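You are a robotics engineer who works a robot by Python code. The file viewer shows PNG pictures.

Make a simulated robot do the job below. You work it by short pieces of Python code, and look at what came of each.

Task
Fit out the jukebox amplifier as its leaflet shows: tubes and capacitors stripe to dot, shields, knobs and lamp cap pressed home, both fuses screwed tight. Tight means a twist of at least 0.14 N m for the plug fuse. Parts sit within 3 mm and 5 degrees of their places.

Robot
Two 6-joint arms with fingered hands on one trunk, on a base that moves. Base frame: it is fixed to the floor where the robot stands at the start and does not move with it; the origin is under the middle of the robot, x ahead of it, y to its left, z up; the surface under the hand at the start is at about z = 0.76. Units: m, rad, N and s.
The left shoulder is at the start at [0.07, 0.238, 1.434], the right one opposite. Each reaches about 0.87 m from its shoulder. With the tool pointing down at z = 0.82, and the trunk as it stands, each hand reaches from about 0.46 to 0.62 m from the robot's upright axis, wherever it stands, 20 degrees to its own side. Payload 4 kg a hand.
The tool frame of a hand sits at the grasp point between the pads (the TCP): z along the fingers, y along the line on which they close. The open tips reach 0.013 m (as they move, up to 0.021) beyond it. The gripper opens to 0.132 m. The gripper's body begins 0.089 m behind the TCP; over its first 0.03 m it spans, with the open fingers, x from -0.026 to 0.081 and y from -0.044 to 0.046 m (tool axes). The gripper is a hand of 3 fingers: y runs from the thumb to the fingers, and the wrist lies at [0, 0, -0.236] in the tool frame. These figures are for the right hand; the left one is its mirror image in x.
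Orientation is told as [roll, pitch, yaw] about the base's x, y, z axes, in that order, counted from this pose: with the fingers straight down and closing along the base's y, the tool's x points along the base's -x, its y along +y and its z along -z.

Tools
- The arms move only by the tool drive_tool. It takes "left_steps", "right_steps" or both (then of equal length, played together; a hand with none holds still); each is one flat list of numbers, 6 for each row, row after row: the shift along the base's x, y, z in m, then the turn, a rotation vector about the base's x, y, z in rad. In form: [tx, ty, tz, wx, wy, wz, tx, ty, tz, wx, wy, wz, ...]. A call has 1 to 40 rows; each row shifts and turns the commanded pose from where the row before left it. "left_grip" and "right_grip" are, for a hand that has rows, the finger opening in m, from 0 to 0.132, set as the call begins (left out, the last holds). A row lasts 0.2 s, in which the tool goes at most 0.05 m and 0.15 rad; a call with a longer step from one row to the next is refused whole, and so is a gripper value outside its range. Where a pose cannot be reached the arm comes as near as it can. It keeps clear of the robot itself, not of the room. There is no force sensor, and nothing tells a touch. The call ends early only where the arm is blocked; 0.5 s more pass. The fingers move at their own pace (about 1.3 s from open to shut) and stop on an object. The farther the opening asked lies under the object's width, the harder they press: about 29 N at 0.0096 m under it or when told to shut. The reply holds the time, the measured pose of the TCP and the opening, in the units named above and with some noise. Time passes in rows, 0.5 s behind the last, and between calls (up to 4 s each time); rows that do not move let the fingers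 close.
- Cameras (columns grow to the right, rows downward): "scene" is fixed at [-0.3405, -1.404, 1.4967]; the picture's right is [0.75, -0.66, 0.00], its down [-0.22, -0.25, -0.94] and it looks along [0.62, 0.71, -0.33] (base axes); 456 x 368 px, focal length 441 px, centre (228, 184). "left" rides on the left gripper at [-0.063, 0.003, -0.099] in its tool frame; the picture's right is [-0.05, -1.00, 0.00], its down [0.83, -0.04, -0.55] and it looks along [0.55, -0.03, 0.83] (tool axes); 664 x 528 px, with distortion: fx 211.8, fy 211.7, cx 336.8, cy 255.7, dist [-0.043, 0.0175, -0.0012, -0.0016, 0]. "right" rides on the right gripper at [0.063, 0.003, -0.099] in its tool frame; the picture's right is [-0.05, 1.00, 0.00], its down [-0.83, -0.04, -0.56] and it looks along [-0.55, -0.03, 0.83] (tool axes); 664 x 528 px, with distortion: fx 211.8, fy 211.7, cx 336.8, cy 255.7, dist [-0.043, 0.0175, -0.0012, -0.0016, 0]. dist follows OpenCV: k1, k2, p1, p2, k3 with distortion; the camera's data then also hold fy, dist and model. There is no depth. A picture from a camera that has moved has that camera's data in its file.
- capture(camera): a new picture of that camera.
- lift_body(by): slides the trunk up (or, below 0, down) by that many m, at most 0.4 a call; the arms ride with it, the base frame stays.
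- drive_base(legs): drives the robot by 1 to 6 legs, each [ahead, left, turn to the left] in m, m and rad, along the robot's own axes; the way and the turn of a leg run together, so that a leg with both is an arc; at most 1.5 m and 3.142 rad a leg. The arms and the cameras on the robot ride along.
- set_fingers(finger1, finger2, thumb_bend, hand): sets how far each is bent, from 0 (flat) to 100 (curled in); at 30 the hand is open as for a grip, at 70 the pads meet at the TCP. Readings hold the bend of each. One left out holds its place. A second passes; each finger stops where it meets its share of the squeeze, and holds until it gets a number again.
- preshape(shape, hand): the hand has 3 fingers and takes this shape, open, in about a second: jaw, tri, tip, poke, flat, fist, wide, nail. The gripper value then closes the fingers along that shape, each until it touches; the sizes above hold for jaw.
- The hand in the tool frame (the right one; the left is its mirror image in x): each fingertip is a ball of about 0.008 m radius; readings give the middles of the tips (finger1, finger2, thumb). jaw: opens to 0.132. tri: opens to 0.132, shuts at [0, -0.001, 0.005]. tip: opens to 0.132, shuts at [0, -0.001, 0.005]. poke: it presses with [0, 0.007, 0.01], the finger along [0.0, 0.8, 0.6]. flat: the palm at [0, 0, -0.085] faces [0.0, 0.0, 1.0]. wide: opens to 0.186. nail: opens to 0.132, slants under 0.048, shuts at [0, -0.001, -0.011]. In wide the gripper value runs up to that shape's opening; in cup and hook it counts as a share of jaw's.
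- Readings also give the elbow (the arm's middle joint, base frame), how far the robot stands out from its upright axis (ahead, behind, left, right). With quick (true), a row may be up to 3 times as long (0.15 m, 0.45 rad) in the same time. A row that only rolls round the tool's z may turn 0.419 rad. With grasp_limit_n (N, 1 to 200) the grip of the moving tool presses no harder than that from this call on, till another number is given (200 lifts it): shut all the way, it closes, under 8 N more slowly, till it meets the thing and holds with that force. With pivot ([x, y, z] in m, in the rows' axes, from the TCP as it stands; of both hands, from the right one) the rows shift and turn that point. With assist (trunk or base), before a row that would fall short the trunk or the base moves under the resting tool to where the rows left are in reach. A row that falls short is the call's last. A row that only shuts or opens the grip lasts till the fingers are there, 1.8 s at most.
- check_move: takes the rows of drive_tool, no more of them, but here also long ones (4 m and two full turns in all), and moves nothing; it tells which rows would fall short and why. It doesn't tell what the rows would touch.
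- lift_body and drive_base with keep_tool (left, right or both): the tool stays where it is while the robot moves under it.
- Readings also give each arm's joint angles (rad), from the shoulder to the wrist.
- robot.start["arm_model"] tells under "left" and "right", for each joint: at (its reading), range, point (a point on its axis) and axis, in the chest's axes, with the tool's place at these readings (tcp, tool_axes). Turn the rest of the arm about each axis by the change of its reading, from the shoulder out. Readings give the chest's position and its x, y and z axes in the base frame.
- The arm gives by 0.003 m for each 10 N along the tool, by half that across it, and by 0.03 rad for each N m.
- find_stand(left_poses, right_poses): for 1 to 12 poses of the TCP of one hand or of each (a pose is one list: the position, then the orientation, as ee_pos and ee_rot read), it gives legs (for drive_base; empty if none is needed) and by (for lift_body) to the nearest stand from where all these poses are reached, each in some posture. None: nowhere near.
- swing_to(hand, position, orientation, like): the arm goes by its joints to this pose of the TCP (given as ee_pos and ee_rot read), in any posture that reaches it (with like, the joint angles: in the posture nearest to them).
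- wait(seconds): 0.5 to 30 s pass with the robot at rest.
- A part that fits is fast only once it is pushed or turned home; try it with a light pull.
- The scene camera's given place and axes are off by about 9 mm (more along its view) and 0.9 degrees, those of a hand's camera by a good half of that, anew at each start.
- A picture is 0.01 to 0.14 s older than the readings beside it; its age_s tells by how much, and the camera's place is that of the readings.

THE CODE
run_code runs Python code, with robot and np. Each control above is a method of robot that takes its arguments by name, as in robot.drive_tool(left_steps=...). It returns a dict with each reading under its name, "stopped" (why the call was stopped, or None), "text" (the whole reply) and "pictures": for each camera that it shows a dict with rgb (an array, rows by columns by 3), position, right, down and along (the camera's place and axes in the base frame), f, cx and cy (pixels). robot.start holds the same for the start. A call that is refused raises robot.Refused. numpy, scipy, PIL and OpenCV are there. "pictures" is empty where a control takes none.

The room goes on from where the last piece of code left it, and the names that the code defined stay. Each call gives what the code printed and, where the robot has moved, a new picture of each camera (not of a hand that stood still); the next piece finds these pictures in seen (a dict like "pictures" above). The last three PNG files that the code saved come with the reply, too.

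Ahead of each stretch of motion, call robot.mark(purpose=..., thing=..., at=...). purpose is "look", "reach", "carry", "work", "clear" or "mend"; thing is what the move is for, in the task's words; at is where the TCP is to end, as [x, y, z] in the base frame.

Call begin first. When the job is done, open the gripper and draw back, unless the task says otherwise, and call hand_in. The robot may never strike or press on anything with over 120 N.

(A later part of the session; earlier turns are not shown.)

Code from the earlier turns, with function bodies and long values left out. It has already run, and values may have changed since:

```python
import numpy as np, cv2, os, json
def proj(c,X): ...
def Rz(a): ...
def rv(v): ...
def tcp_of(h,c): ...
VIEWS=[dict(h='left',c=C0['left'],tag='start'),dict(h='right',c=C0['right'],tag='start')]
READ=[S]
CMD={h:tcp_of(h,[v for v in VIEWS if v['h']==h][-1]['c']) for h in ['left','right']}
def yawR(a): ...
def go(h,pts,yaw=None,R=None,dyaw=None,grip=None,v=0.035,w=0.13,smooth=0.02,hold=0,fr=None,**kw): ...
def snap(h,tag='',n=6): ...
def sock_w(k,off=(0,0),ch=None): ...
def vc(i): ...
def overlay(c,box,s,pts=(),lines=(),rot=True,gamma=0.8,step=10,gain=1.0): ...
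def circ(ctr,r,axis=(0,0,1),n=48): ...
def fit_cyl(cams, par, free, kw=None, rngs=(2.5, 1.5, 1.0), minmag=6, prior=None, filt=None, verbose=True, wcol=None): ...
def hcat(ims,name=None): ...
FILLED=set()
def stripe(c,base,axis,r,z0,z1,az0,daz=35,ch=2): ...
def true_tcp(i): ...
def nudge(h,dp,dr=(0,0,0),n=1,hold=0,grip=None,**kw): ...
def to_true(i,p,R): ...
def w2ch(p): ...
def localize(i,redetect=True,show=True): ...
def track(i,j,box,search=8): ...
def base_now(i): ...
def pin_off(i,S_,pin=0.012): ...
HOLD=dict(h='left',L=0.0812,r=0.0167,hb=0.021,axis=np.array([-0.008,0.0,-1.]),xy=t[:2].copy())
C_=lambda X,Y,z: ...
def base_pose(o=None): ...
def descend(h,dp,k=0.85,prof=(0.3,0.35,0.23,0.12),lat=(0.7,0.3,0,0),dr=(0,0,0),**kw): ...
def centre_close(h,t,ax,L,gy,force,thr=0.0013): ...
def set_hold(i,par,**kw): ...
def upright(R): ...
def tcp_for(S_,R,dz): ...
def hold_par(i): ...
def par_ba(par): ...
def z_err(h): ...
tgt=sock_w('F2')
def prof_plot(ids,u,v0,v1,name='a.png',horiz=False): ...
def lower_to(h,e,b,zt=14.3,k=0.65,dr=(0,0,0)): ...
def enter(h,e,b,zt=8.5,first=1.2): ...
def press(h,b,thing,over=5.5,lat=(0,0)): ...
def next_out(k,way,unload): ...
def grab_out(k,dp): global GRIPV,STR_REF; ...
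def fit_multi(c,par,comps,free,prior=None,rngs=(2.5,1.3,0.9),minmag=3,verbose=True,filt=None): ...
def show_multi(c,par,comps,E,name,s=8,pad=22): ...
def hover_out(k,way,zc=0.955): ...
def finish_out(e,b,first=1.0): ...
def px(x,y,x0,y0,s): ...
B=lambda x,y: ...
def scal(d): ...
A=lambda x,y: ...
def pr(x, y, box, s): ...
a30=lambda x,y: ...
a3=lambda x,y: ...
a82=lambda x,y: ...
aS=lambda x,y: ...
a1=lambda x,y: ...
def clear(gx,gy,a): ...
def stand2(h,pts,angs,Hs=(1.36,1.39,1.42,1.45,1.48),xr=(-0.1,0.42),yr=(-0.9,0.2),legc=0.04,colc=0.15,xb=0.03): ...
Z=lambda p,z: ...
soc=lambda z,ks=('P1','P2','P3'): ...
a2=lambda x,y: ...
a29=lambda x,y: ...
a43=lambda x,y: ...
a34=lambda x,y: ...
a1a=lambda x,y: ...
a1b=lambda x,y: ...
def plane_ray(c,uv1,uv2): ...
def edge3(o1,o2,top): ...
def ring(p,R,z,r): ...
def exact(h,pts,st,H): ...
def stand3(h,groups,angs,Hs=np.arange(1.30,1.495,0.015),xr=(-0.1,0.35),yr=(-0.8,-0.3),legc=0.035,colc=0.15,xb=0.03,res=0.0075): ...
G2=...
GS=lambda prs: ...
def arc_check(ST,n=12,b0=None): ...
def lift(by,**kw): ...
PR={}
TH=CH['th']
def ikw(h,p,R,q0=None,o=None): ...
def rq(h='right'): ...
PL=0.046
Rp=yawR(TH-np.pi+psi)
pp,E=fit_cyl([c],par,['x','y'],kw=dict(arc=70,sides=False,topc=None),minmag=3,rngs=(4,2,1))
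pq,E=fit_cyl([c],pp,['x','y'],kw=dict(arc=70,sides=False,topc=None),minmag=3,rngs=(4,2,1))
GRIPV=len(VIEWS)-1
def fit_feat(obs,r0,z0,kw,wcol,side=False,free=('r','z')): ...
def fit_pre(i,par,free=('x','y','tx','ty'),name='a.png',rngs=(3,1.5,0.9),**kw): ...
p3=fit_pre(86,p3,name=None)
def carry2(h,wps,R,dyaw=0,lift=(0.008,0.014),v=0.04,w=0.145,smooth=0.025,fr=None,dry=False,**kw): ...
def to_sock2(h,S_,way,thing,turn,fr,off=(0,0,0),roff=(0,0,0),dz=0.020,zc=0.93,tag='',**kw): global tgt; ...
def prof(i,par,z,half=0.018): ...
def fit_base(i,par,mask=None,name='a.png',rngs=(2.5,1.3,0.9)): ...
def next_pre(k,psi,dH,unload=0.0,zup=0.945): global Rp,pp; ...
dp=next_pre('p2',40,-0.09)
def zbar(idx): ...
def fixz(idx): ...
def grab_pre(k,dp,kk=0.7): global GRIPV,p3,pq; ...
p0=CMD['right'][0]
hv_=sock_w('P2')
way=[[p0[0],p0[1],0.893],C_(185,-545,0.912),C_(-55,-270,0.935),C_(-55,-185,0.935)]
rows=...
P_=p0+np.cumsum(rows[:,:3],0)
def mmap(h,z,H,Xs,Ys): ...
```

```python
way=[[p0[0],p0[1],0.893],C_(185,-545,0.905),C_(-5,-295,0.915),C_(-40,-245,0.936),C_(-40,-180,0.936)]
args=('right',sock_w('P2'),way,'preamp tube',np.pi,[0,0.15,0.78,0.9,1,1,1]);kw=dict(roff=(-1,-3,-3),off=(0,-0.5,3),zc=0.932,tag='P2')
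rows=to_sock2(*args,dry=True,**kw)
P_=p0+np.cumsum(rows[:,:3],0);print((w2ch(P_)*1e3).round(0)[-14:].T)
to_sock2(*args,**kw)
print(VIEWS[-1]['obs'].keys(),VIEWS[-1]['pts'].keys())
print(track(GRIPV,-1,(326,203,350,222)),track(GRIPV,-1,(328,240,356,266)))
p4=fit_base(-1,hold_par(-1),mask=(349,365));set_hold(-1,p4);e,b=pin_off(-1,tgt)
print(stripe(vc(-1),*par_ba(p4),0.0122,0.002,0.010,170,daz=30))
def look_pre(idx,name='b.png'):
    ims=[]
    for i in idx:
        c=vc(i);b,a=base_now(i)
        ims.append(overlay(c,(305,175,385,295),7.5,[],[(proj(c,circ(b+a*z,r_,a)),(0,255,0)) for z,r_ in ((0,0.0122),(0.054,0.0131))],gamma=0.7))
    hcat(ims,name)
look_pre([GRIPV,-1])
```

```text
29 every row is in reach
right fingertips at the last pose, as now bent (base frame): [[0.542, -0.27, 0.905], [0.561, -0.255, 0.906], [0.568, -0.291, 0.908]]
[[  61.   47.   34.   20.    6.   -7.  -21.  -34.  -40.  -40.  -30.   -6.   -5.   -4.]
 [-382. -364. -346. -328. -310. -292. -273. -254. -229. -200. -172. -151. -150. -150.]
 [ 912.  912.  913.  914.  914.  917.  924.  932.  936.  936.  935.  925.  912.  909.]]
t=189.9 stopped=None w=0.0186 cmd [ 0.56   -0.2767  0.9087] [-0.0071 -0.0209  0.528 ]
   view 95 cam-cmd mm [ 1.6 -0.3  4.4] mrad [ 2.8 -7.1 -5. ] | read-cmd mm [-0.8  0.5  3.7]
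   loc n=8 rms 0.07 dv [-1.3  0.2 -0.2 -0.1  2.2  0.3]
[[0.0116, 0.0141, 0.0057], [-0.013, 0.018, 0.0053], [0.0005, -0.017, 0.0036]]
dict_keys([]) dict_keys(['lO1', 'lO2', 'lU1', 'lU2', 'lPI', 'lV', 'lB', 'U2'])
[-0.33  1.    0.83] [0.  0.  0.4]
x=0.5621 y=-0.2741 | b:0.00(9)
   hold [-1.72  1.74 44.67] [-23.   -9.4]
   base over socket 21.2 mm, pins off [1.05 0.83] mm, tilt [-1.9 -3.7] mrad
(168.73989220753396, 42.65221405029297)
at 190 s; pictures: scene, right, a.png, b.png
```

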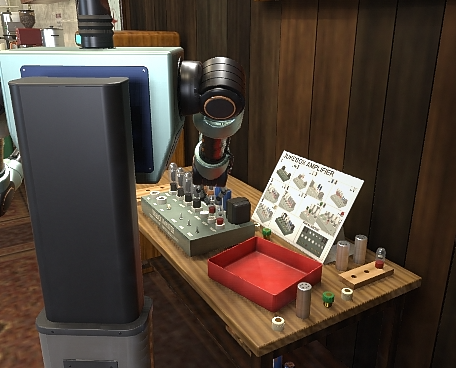

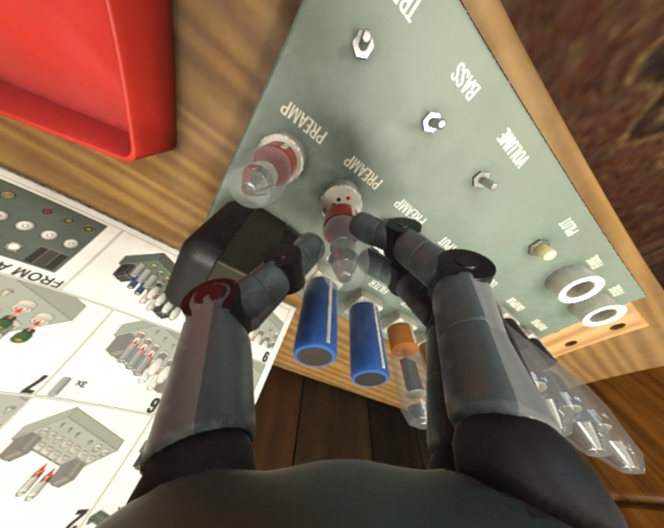

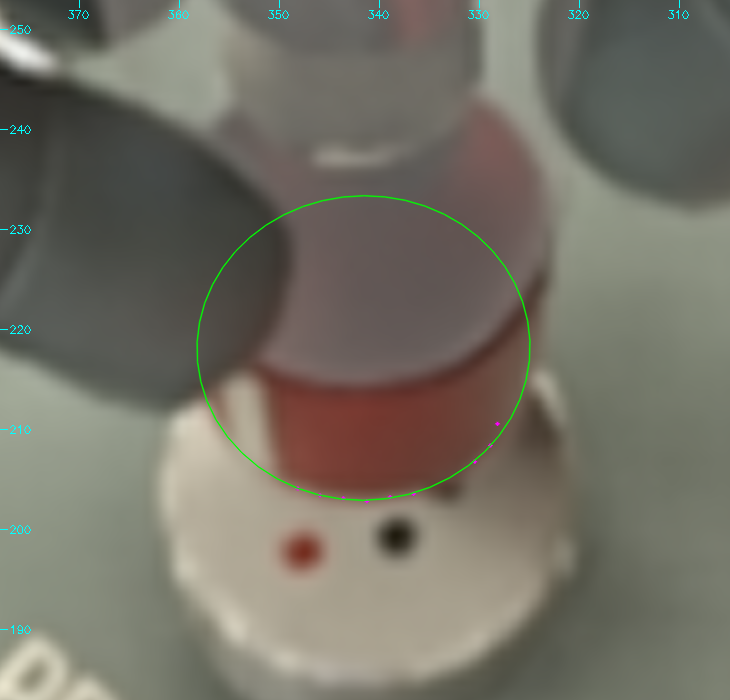

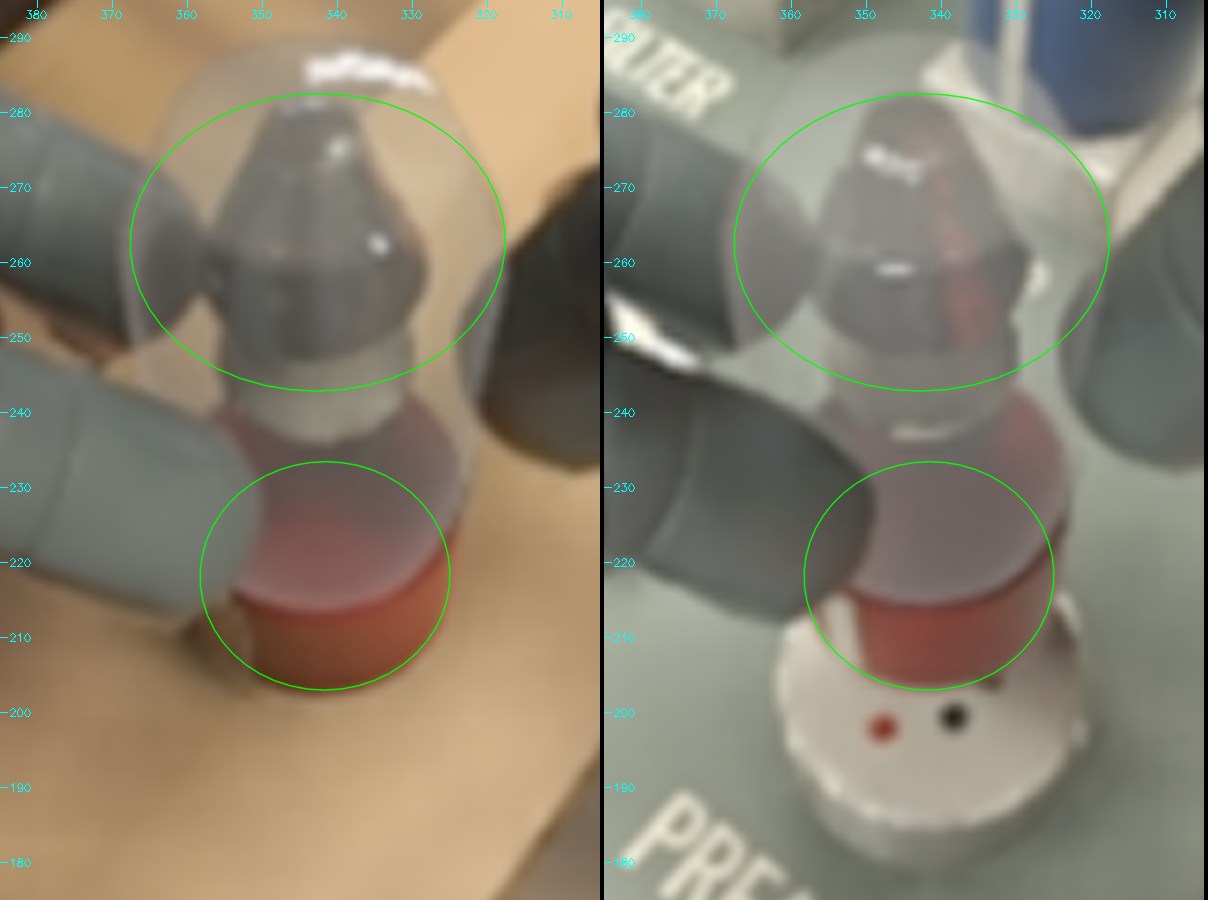

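```python
ax=np.array([-0.016,-0.006,-1]);HOLD['axis']=ax/np.linalg.norm(ax)
e,b=pin_off(-1,tgt,0.010)
e,b=lower_to('right',e,b,zt=13.5)
z0_=z_err('right');iv=len(VIEWS)-1
assert np.linalg.norm(e[:2])<0.002
e,b=enter('right',e,b,zt=6.5,first=1.4)
print('load',(z_err('right')-z0_)*1e3,track(iv,-1,(326,205,350,222)),track(iv,-1,(328,240,356,266)))
look_pre([iv,-1])
```

```text
base over socket 21.2 mm, pins off [1.12 0.83] mm, tilt [-9.7 -4.2] mrad
t=190.6 stopped=None w=0.0186 cmd [ 0.5592 -0.2772  0.901 ] [-0.0071 -0.0209  0.528 ]
   view 96 cam-cmd mm [-0.1  0.1  3.5] mrad [ 1.9 -4.8 -4.2] | read-cmd mm [-0.7  0.5  2.5]
   loc n=9 rms 0.08 dv [ 0.   0.3 -0.9 -0.   0.5 -0. ]
   moved [-1.14 -0.12 -9.26] [-0.8  0.6  0.4] true-cmd [-0.13  0.33  2.63] [ 1.9 -4.3 -4.3]
   base over socket 11.9 mm, pins off [-0.04  0.67] mm, tilt [-9.1 -3.4] mrad
t=191.5 stopped=None w=0.0185 cmd [ 0.5593 -0.2779  0.8955] [-0.0071 -0.0209  0.528 ]
   view 97 cam-cmd mm [-0.3 -0.1  3.4] mrad [ 2.2 -4.6 -5.1] | read-cmd mm [-0.3 -0.5  4. ]
   loc n=9 rms 0.07 dv [-0.   0.1 -0.5  0.5  0.3  0.7]
   moved [-0.14 -1.04 -5.23] [ 0.8  0.1 -0.1] true-cmd [-0.31 -0.06  2.84] [ 2.7 -4.2 -4.3]
   base over socket 6.7 mm, pins off [-0.19 -0.32] mm, tilt [-9.  -4.2] mrad
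load 0.20826442801558098 [0.17 0.17 0.96] [-0.33  0.    0.86]
at 192 s; pictures: scene, right, b.png
```

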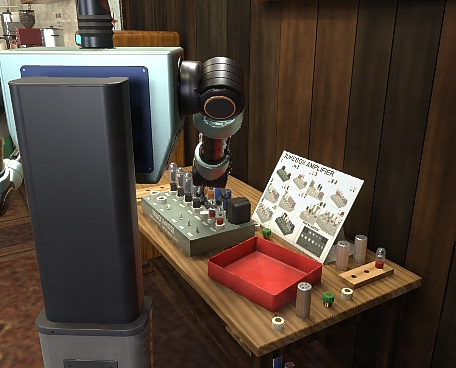

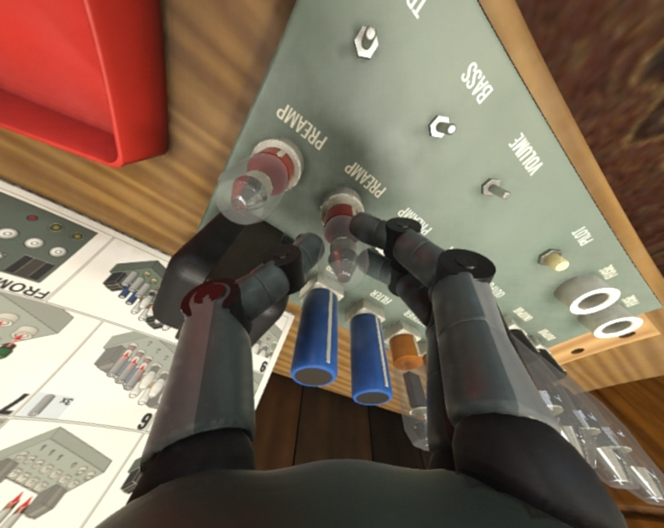

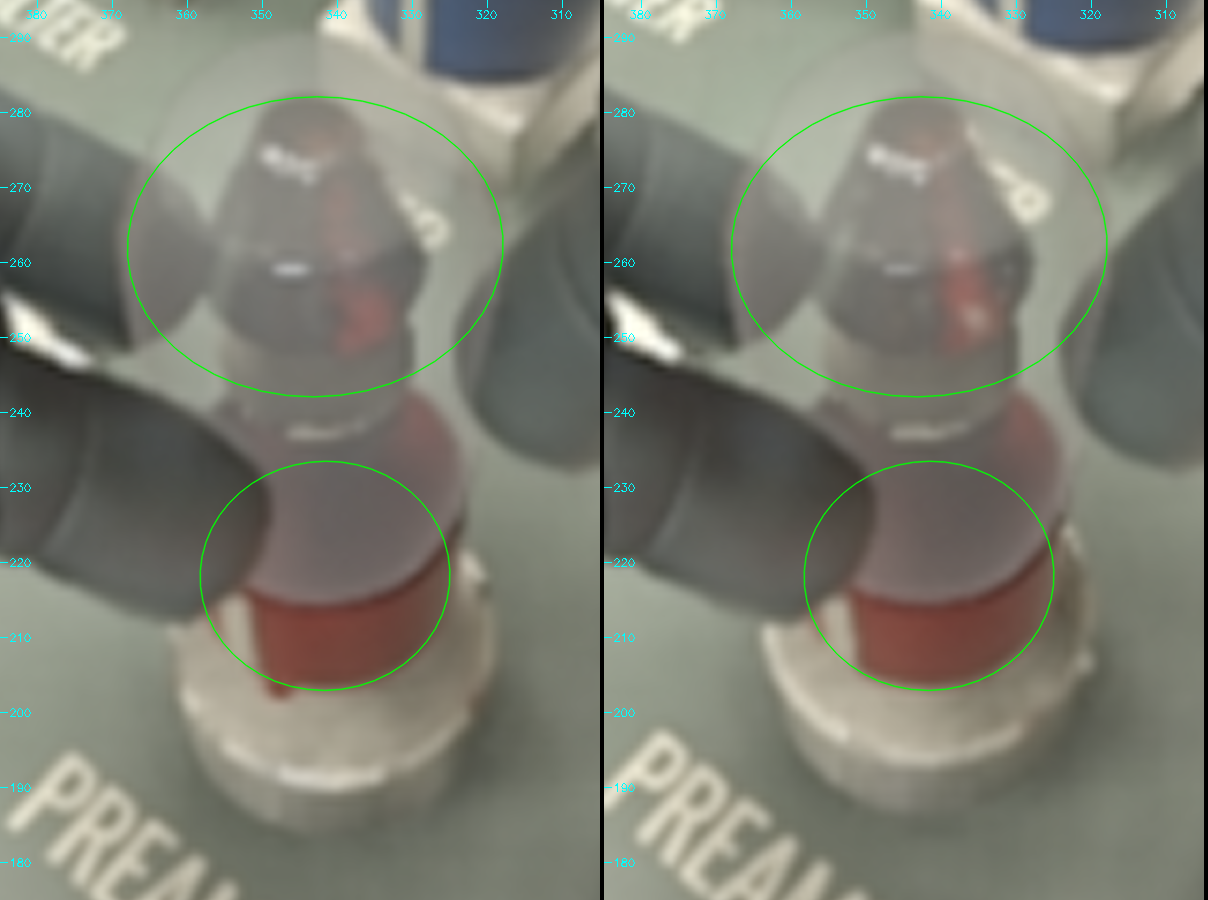

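```python
e,b=press('right',b,'preamp tube',over=5.5)
print('load',(z_err('right')-z0_)*1e3,track(iv,-1,(326,205,350,222)),track(iv,-1,(328,240,356,266)),READ[-1]['right_fingertips'])
p5=fit_base(-1,hold_par(-1),mask=(349,365),name=None);print((par_ba(p5)[0]-tgt)*1e3)
look_pre([90,-1])
cp=READ[-1]['chest position'];st=(cp[0],cp[1],base_pose()[2])
for H in (1.25,1.27,1.29,1.31): print(H,exact('right',G2[2],st,H)[0].round(2))
for H in (1.33,1.35,1.37,1.39): print(H,exact('right',[Z(sock_w('P1'),z) for z in (0.885,0.935,0.98)],st,H)[0].round(2))
```

```text
t=192.6 stopped=None w=0.0191 cmd [ 0.5593 -0.2779  0.8833] [-0.0071 -0.0209  0.528 ]
   view 98 cam-cmd mm [-0.8  1.1  6.9] mrad [-1.3 -5.1 -6.2] | read-cmd mm [-1.1  0.4  7.1]
   loc n=9 rms 0.06 dv [ 0.6 -0.7  0.1  2.3 -0.8  0.6]
   moved [ 0.15  0.46 -8.09] [-1.7 -1.7 -1.3] true-cmd [-0.16  0.4   6.97] [ 1.  -6.  -5.6]
   base over socket -1.4 mm, pins off [0.06 0.05] mm, tilt [-10.8  -2.6] mrad
load 4.332227636729913 [-0.17  0.67  0.97] [-0.67  1.5   0.69] [[0.012, 0.0129, 0.0046], [-0.0113, 0.0181, 0.0038], [0.0005, -0.017, 0.0036]]
x=0.5612 y=-0.2747 | b:0.00(12)
[ 0.19517557  0.13256634 -1.37726905]
1.25 [0.16 0.15 0.2  0.13]
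1.27 [0.13 0.17 0.18 0.18]
1.29 [0.09 0.19 0.15 0.2 ]
1.31 [-0.01  0.17  0.12  0.18]
1.33 [0.06 0.16 0.2 ]
1.35 [-0.47  0.13  0.19]
1.37 [-0.57  0.09  0.16]
1.39 [-2.57  0.02  0.14]
at 193 s; pictures: scene, right, b.png
```

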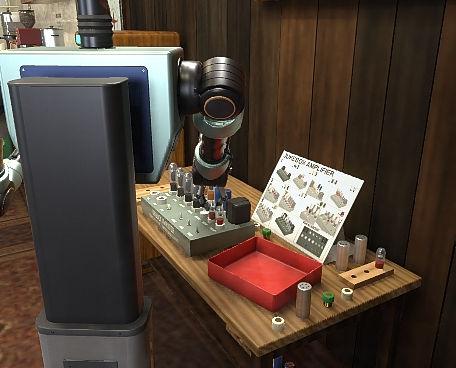

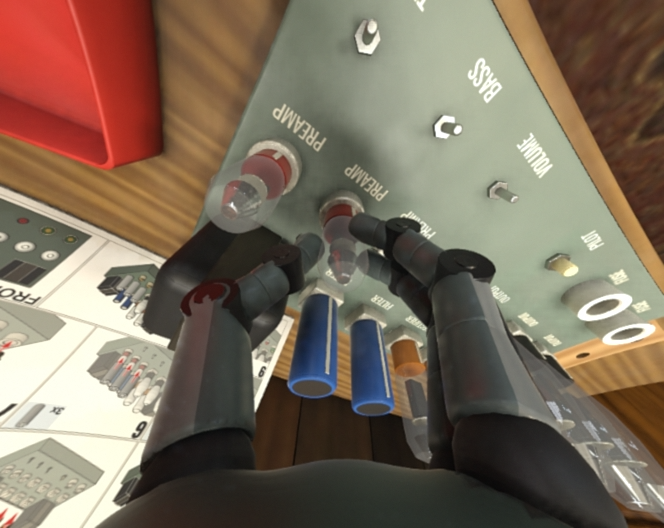

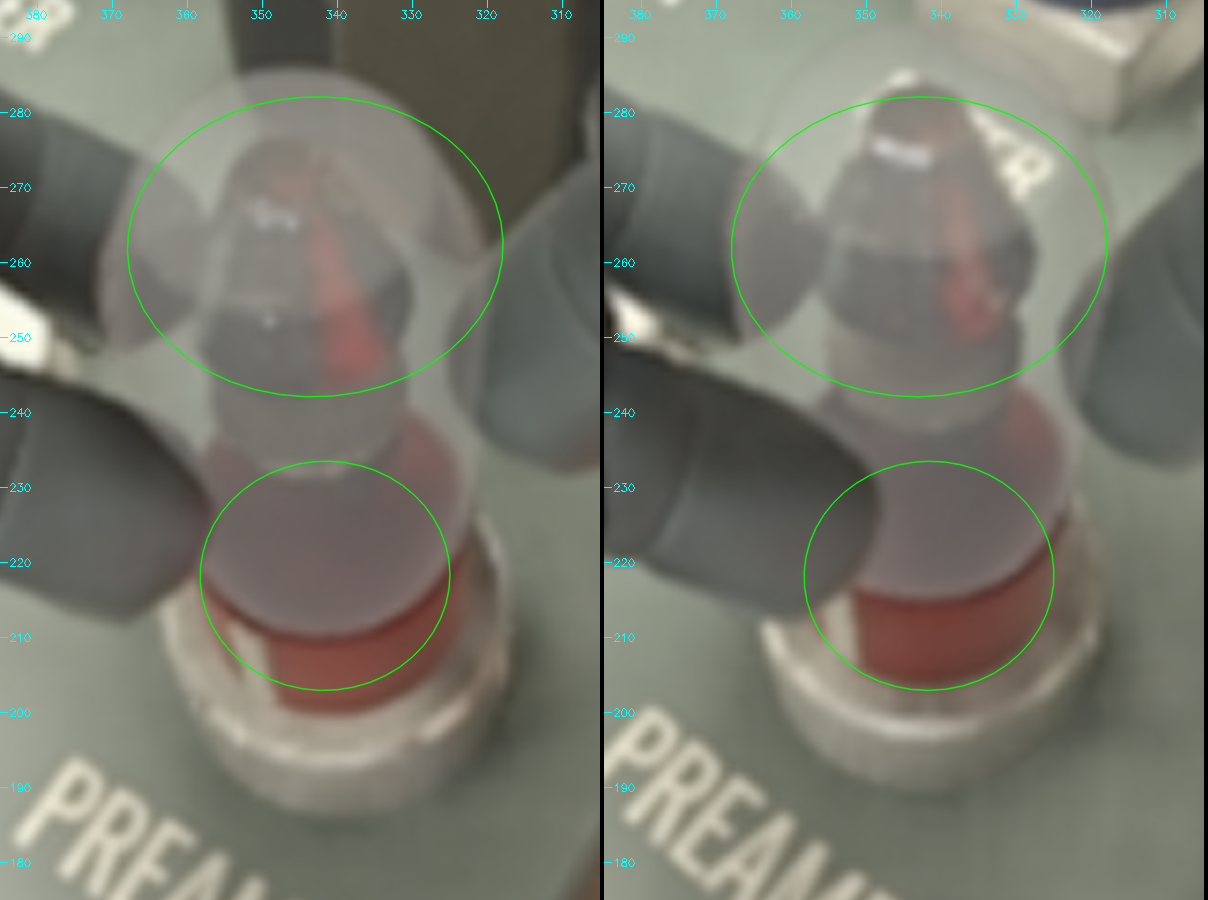

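```python
FILLED.add('P2')
def next_pre(k,psi,dH,way,fr,unload=0.0,zup=0.94,dry=False):
    global Rp,pp
    p=CMD['right'][0]
    Rp=yawR(TH-np.pi+np.radians(psi))
    g0=np.array([PR[k]['x'],PR[k]['y'],0.7807+PL])-Rp@[0,0.003,0]
    g=g0-np.array([0.5,1.0,2.5])*1e-3
    W_=[[p[0],p[1],zup]]+way+[g+[0,0,0.052-dH]]
    cp=READ[-1]['chest position'];st=(cp[0],cp[1],base_pose()[2])
    P_=np.concatenate([np.linspace(a,b_,5) for a,b_ in zip(W_[:-1],W_[1:])]);print(exact('right',P_,st,cp[2])[0].round(2))
    if dry: return
    robot.mark(purpose='clear',thing='preamp tube',at=[float(p[0]),float(p[1]),zup])
    nudge('right',[0,0,unload],grip=0.042,hold=1)
    robot.mark(purpose='reach',thing='preamp tube',at=[float(x) for x in g0])
    go('right',W_,R=Rp,dyaw=-1,fr=fr,v=0.04,w=0.145,smooth=0.02)
    lift(dH)
    snap('right','hover '+k,8);c=vc(-1)
    pp,E=fit_cyl([c],dict(PR[k],h=0.018,r=0.0122),['x','y'],kw=dict(arc=70,sides=False,topc=None),minmag=3,rngs=(5,2,1))
    pp=fit_pre(-1,pp,free=('x','y'))
    dp,dr=to_true(-1,np.array([pp['x'],pp['y'],0.7807+PL])-Rp@[0,0.003,0],Rp);print(dp*1e3,dr*1e3,PR[k]['x'],PR[k]['y'])
    return dp
next_pre('p3',58,-0.085,[C_(75,-280,0.942),C_(235,-540,0.95)],[0,0.25,0.78,1],dry=True)
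```

```text
[0.22 0.2  0.16 0.13 0.12 0.12 0.13 0.21 0.27 0.17 0.17 0.17 0.17 0.18 0.19]
at 193 s; pictures: none, as the robot has not moved
```

```python
dp=next_pre('p3',58,-0.085,[C_(75,-280,0.942),C_(235,-540,0.95)],[0,0.25,0.78,1],unload=0.0035)
```

```text
[0.22 0.2  0.16 0.13 0.12 0.12 0.13 0.21 0.27 0.17 0.17 0.17 0.17 0.18 0.19]
t=193.4 stopped=None w=0.0261 cmd [ 0.5593 -0.2779  0.8868] [-0.0071 -0.0209  0.528 ]
t=199.0 stopped=None w=0.0431 cmd [ 0.8151 -0.7935  0.9612] [ 0.      0.     -2.3017]
200.6 None chest [0.017, -0.6012, 1.2884] moved -0.0847 [-0.733, 0.207]
   view 99 cam-cmd mm [-1.2 -0.1  0.4] mrad [-2.2  5.6 -1.5] | read-cmd mm [-0.7  0.2  1.5]
x=0.8161(0.1) y=-0.7939(0.1) n [19] mad 0.09
x=0.8161 y=-0.7938 | t:0.09(19) t:0.02(16) b:-0.10(19)
[ -0.09983735   1.77135543 -49.9496651 ] [ 2.22169885 -5.61132391  1.47942606] 0.8178727345982658 -0.7944882379018225
at 201 s; pictures: scene, right, left, a.png
```

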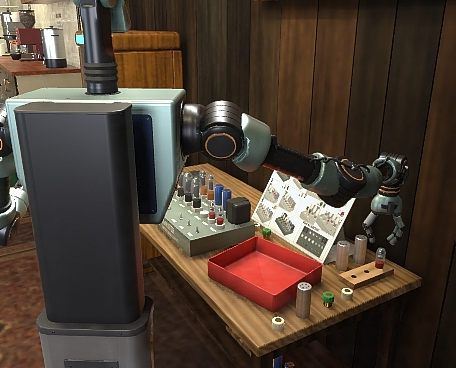

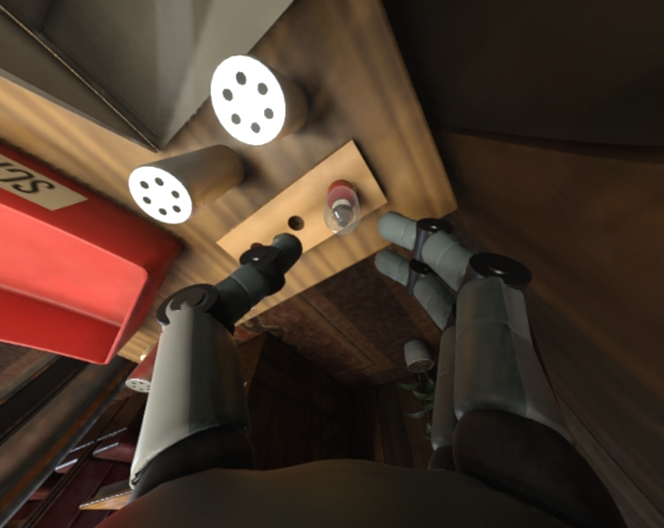

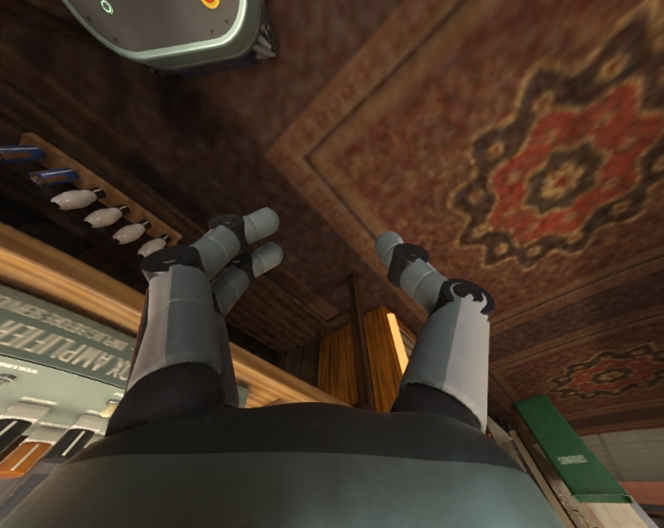

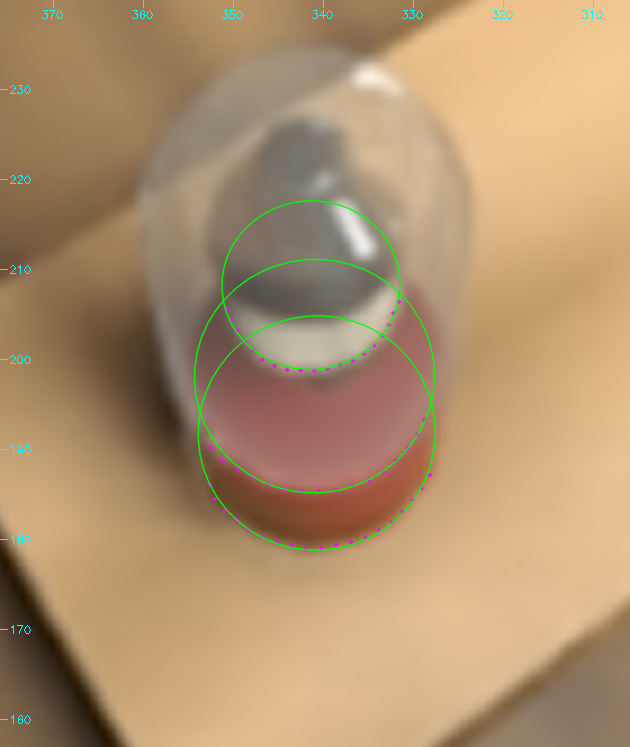

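```python
descend('right',dp,k=0.7)
snap('right','pre p3',12);fixz([-1]);c=vc(-1)
pq,E=fit_cyl([c],dict(pp),['x','y'],kw=dict(arc=60,sides=False,topc=None),minmag=3,rngs=(4,2,1),verbose=False)
pq=fit_pre(-1,pq,free=('x','y'),name=None)
p,R=true_tcp(-1);t=R.T@(par_ba(pq)[0]-p);print((t*1e3).round(1),stripe(c,*par_ba(pq),0.0122,0.003,0.012,-10,daz=18))
def stripe_lines(c,b,az,r=0.0125,w=9):
    return [(proj(c,np.array([b+[r*np.cos(np.radians(az+d)),r*np.sin(np.radians(az+d)),z] for z in (0.001,0.016)])),(0,255,255)) for d in (-w,w)]
hcat([overlay(c,(320,192,368,235),14,[],stripe_lines(c,par_ba(pq)[0],-10),gamma=0.55),overlay(c,(320,192,368,235),14,[],[],gamma=0.55)],'a.png')
```

```text
t=201.8 stopped=None w=0.0431 cmd [ 0.8151 -0.7922  0.8263] [ 0.      0.     -2.3017]
   view 100 cam-cmd mm [-1.3  0.3  0.2] mrad [ 0.4  6.2 -0.7] | read-cmd mm [-0.7  0.   2. ]
x=0.8155 y=-0.7945 | t:0.01(18) t:0.01(17) b:-0.09(18)
[-0.5  3.2 46.7] (-12.122602539983239, 11.327682495117188)
at 202 s; pictures: scene, right, a.png
```

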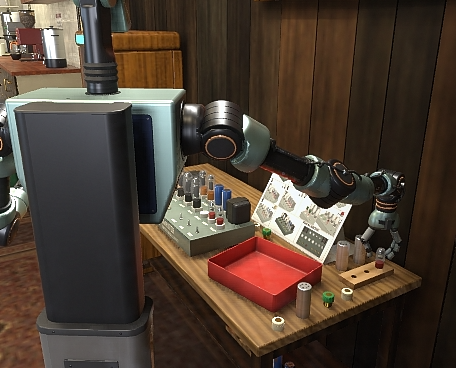

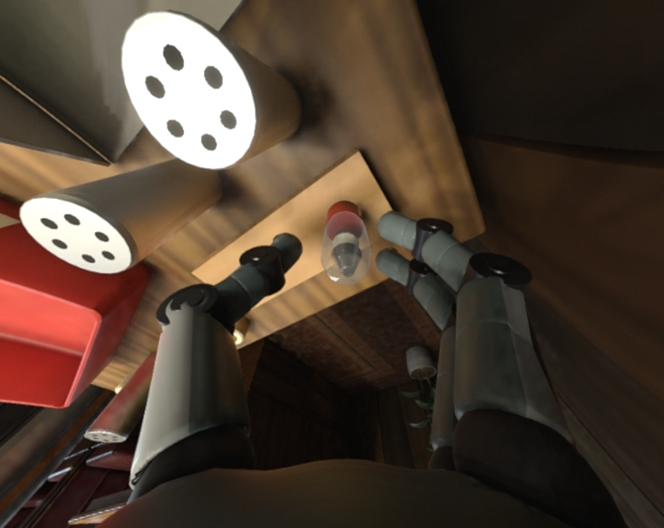

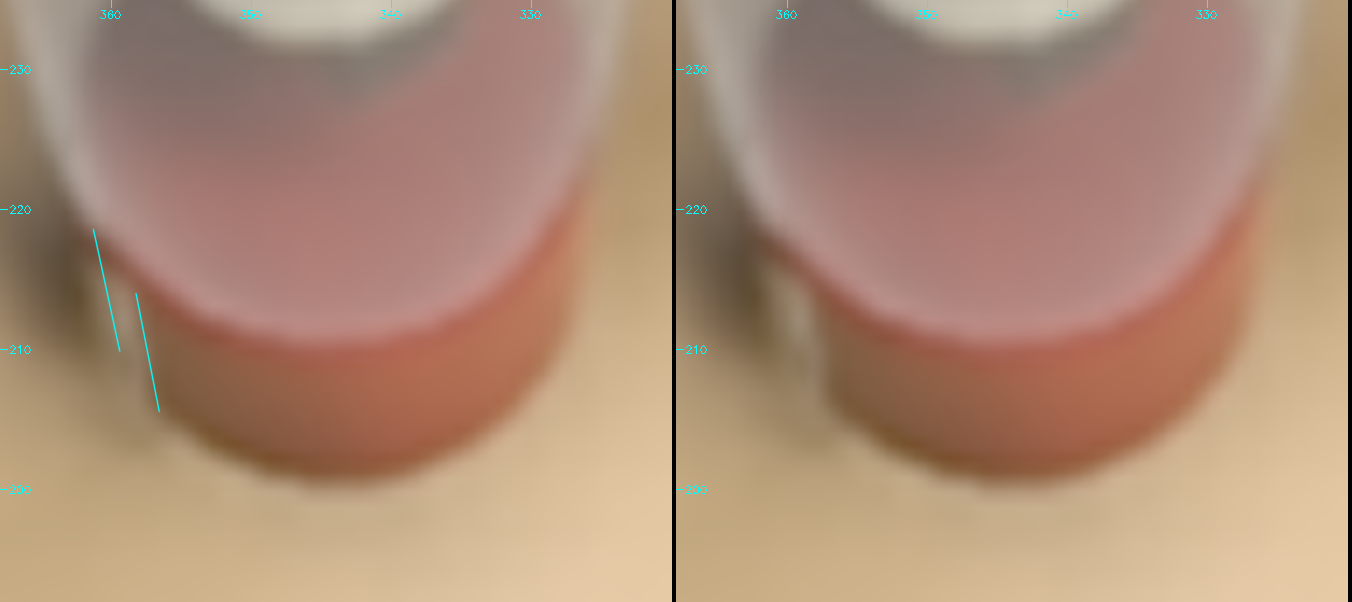

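```python
o=centre_close('right',t,R.T@[0,0,1.],0.042,0.003,16)
snap('right','grip p3',8);GRIPV=len(VIEWS)-1;fixz([-2,-1]);print(o['right_fingertips'])
pg,E=fit_cyl([vc(-1)],pq,['x','y'],kw=dict(arc=55,sides=False,topc=None),minmag=3,rngs=(4,2,1),verbose=False)
p3=fit_pre(-1,pg,name='a.png');set_hold(-1,p3)
look_pre([-2,-1])
print(stripe(vc(-1),*par_ba(p3),0.0122,0.002,0.008,-10,daz=18))
mmap('right',0.985,1.41,[120,80,40,20,0],[-400,-350,-300,-250,-205,-148,-90])
```

```text
off at grip height [-0.7  0. ]
t=203.7 stopped=None w=0.0197 cmd [ 0.8151 -0.7922  0.8263] [ 0.      0.     -2.3017]
   view 101 cam-cmd mm [-1.2  0.2  0.2] mrad [-0.2  5.7 -1.1] | read-cmd mm [-0.6 -0.1  2.1]
[[0.0114, 0.0168, 0.0055], [-0.0125, 0.0177, 0.0051], [-0.0006, -0.016, 0.0026]]
x=0.8148 y=-0.7933 tx=0.0064 ty=-0.0129 | t:0.03(17) t:0.03(18) b:0.01(19)
   hold [-0.08  1.74 46.7 ] [-9.2  9.2]
(-19.868881914160042, 4.972393035888672)
z 0.985 H 1.41 Y [-400, -350, -300, -250, -205, -148, -90]
  X  120 [ 0.16  0.12  0.14  0.21  0.25 -0.37 -3.55]
  X   80 [ 0.12  0.07  0.09  0.14  0.22  0.16 -3.11]
  X   40 [ 0.07  0.02  0.04  0.09  0.16  0.25 -0.3 ]
  X   20 [ 0.04 -0.    0.01  0.06  0.14  0.26  0.02]
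  X    0 [ 0.01 -0.02 -0.01  0.05  0.11  0.24  0.1 ]
at 204 s; pictures: scene, right, a.png, b.png
```

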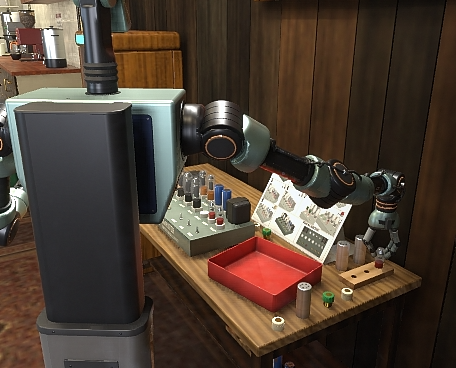

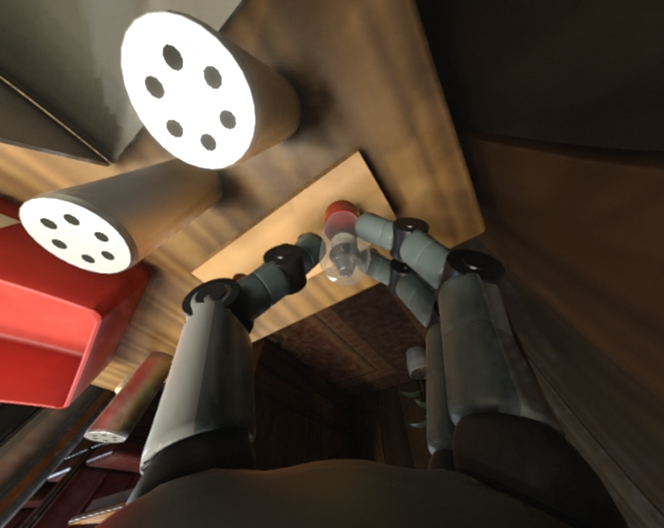

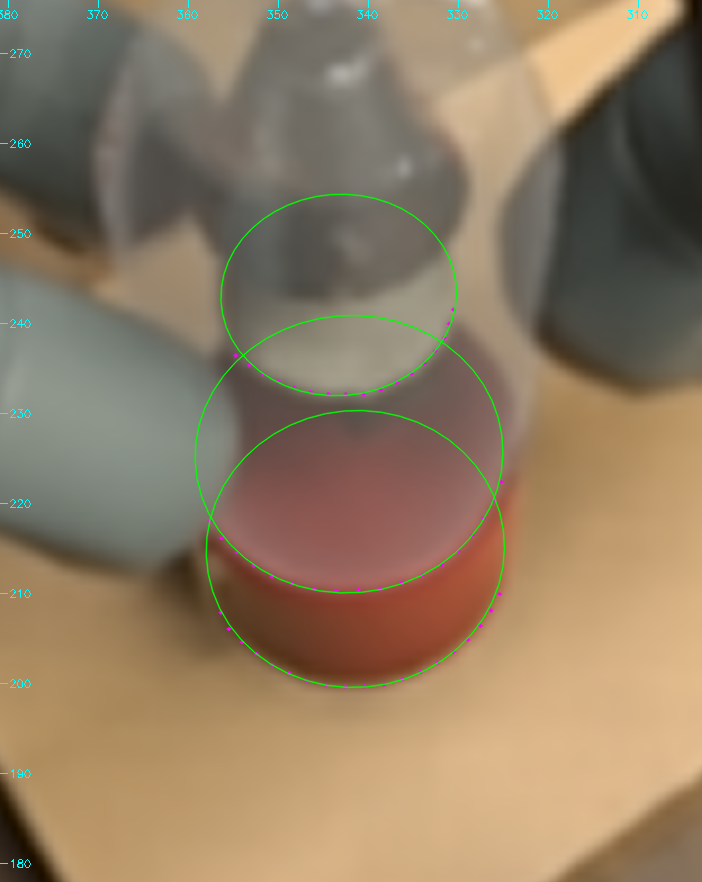

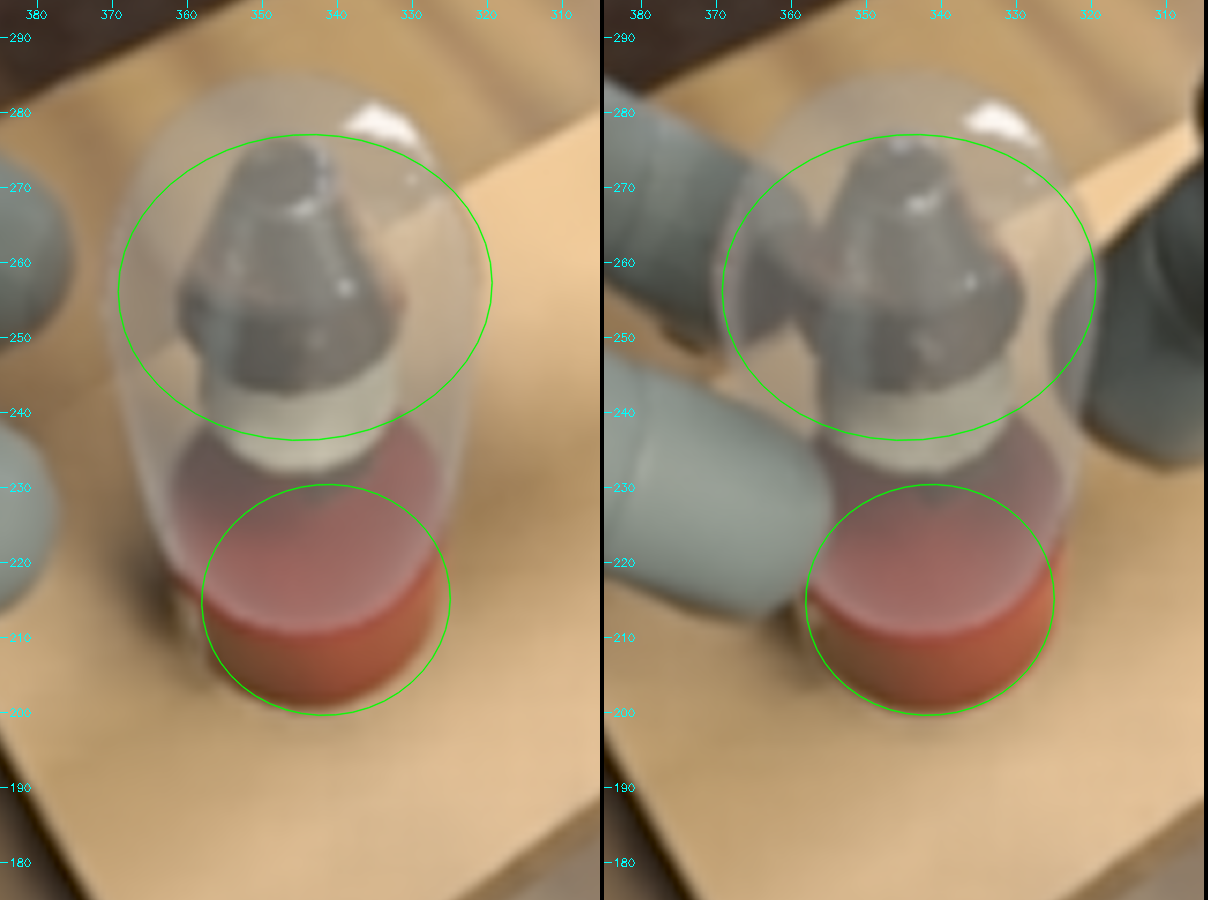

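```python
tgt=sock_w('P1');Ru=Rz(np.pi)@upright(true_tcp(GRIPV)[1]);Rn=rv(-np.array([1,-3,-4])*1e-3)@Ru
hv=tcp_for(tgt,Ru,0.020)-np.array([-0.3,0,3])*1e-3
robot.mark(purpose='carry',thing='preamp tube',at=[float(hv[0]),float(hv[1]),float(hv[2]-0.02)])
lift(0.125)
W_=[C_(230,-540,0.965),C_(85,-300,0.982),C_(35,-200,0.988),hv+[0,0,0.09]]
cp=READ[-1]['chest position'];st=(cp[0],cp[1],base_pose()[2]);print(exact('right',W_,st,cp[2])[0].round(2))
carry2('right',W_,Rn,dyaw=1,lift=(),fr=[0.2,0.68,0.87,1])
lift(-0.09)
snap('right','hover P1',10);localize(-1);print(READ[-1]['right_fingertips'],VIEWS[-1]['pts'].keys())
print(track(GRIPV,-1,(326,203,352,222)),track(GRIPV,-1,(328,238,356,264)))
p4=fit_base(-1,hold_par(-1),mask=(354,365));set_hold(-1,p4);e,b=pin_off(-1,tgt)
print(stripe(vc(-1),*par_ba(p4),0.0122,0.002,0.008,170,daz=18))
look_pre([GRIPV,-1])
c=vc(-1);hcat([overlay(c,(320,192,368,235),14,[],stripe_lines(c,par_ba(p4)[0],170),gamma=0.7),overlay(c,(320,192,368,235),14,[],[],gamma=0.7)],'c.png')
```

```text
205.8 None chest [0.0189, -0.6008, 1.4112] moved 0.1228 [-0.858, 0.082]
[0.19 0.1  0.15 0.15]
t=211.5 stopped=None w=0.0196 cmd [ 0.5724 -0.2205  1.0007] [ 0.0107 -0.0065  0.8427]
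213.2 None chest [0.0176, -0.5984, 1.3212] moved -0.0901 [-0.768, 0.172]
   view 102 cam-cmd mm [ 1.   0.8 -0.2] mrad [3.2 0.6 0.4] | read-cmd mm [-0.5  1.1 -0.7]
   loc n=8 rms 0.09 dv [-1.3  1.2 -0.4  0.6  0.1 -1.2]
[[0.0122, 0.0159, 0.0042], [-0.0127, 0.0168, 0.0041], [0.0, -0.0172, 0.0041]] dict_keys(['lR2', 'lF2', 'lP1', 'lP2', 'lU1', 'lU2', 'lPI', 'lV'])
[1.   1.17 0.87] [-1.67 -1.33  0.57]
x=0.5710 y=-0.2153 | b:0.00(14)
   hold [-1.2   2.29 46.72] [-9.2  9.2]
   base over socket 16.4 mm, pins off [0.14 3.34] mm, tilt [ 3.7 -2.7] mrad
(162.54173930612117, 31.470306396484375)
at 213 s; pictures: scene, right, left, a.png, b.png, c.png
```

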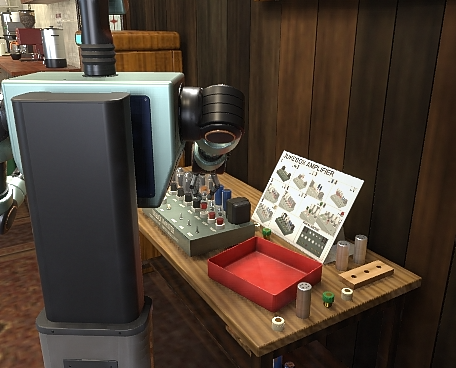

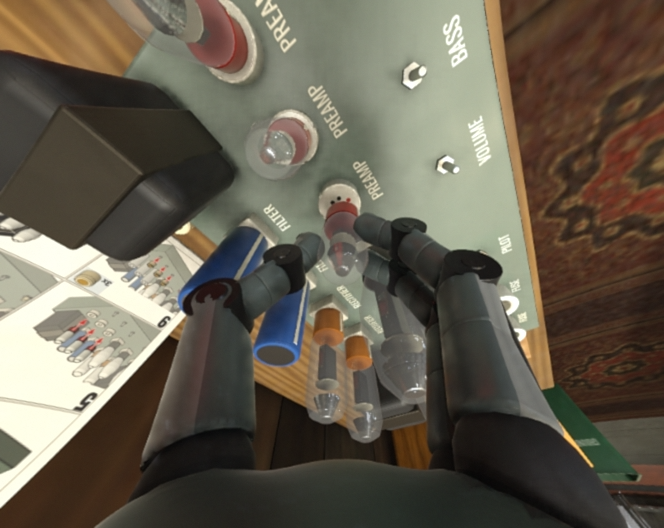

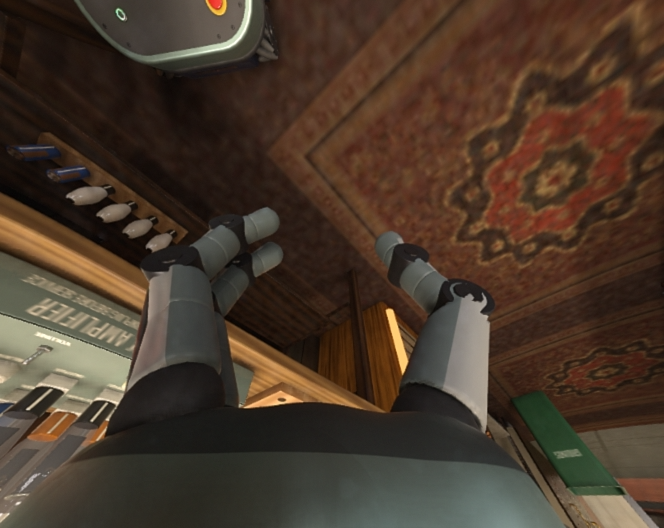

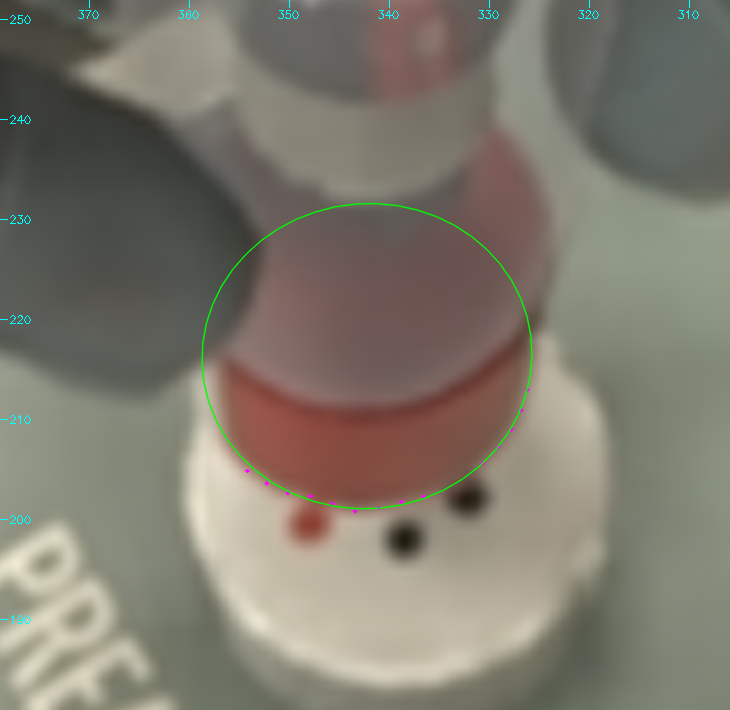

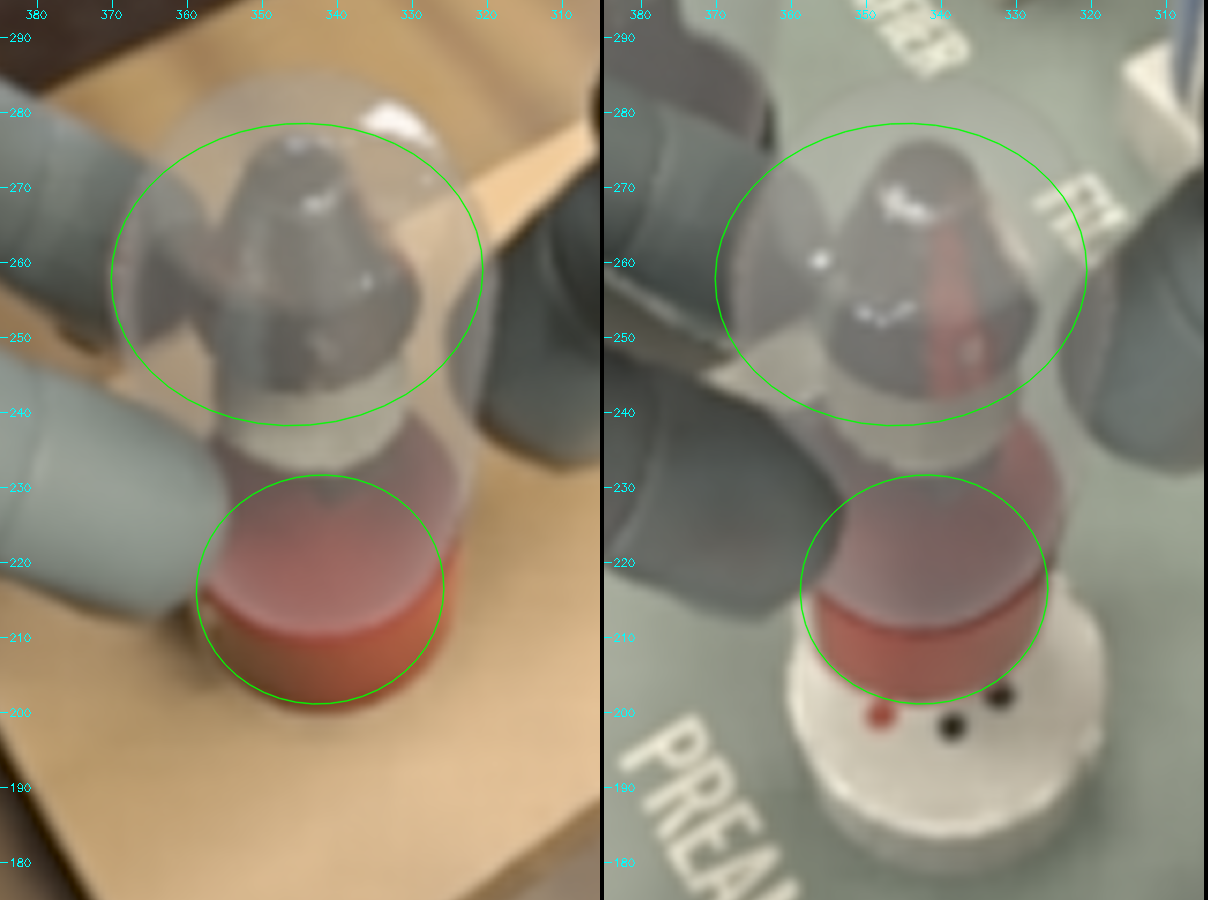

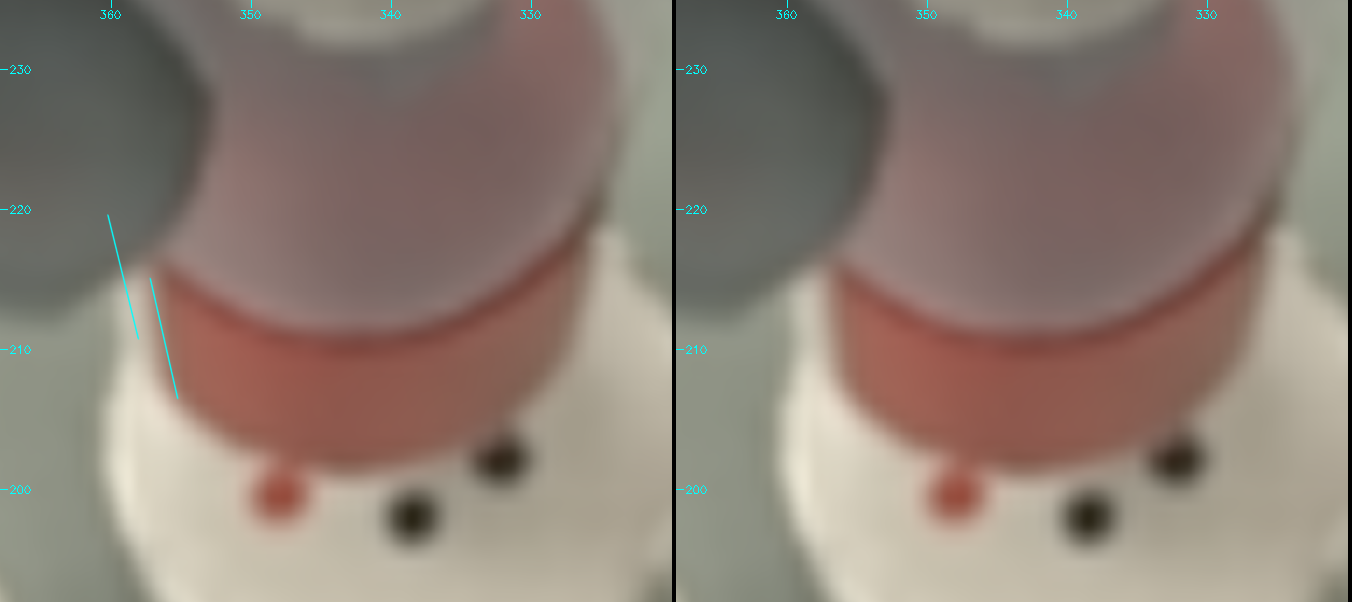

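```python
p4b=fit_pre(-1,p4,rngs=(3,2,1.2,0.9),filt=lambda uv,G:uv[:,0]<353)
set_hold(-1,p4b);e,b=pin_off(-1,tgt,0.010)
look_pre([-1])
```

```text
x=0.5712 y=-0.2151 tx=0.0053 ty=-0.0484 | t:0.02(14) t:-0.16(14) b:0.11(13)
   hold [-1.48  2.29 46.72] [ 23.8 -22.5]
   base over socket 16.4 mm, pins off [0.31 4.  ] mm, tilt [  5.3 -48.4] mrad
at 213 s; pictures: a.png, b.png
```

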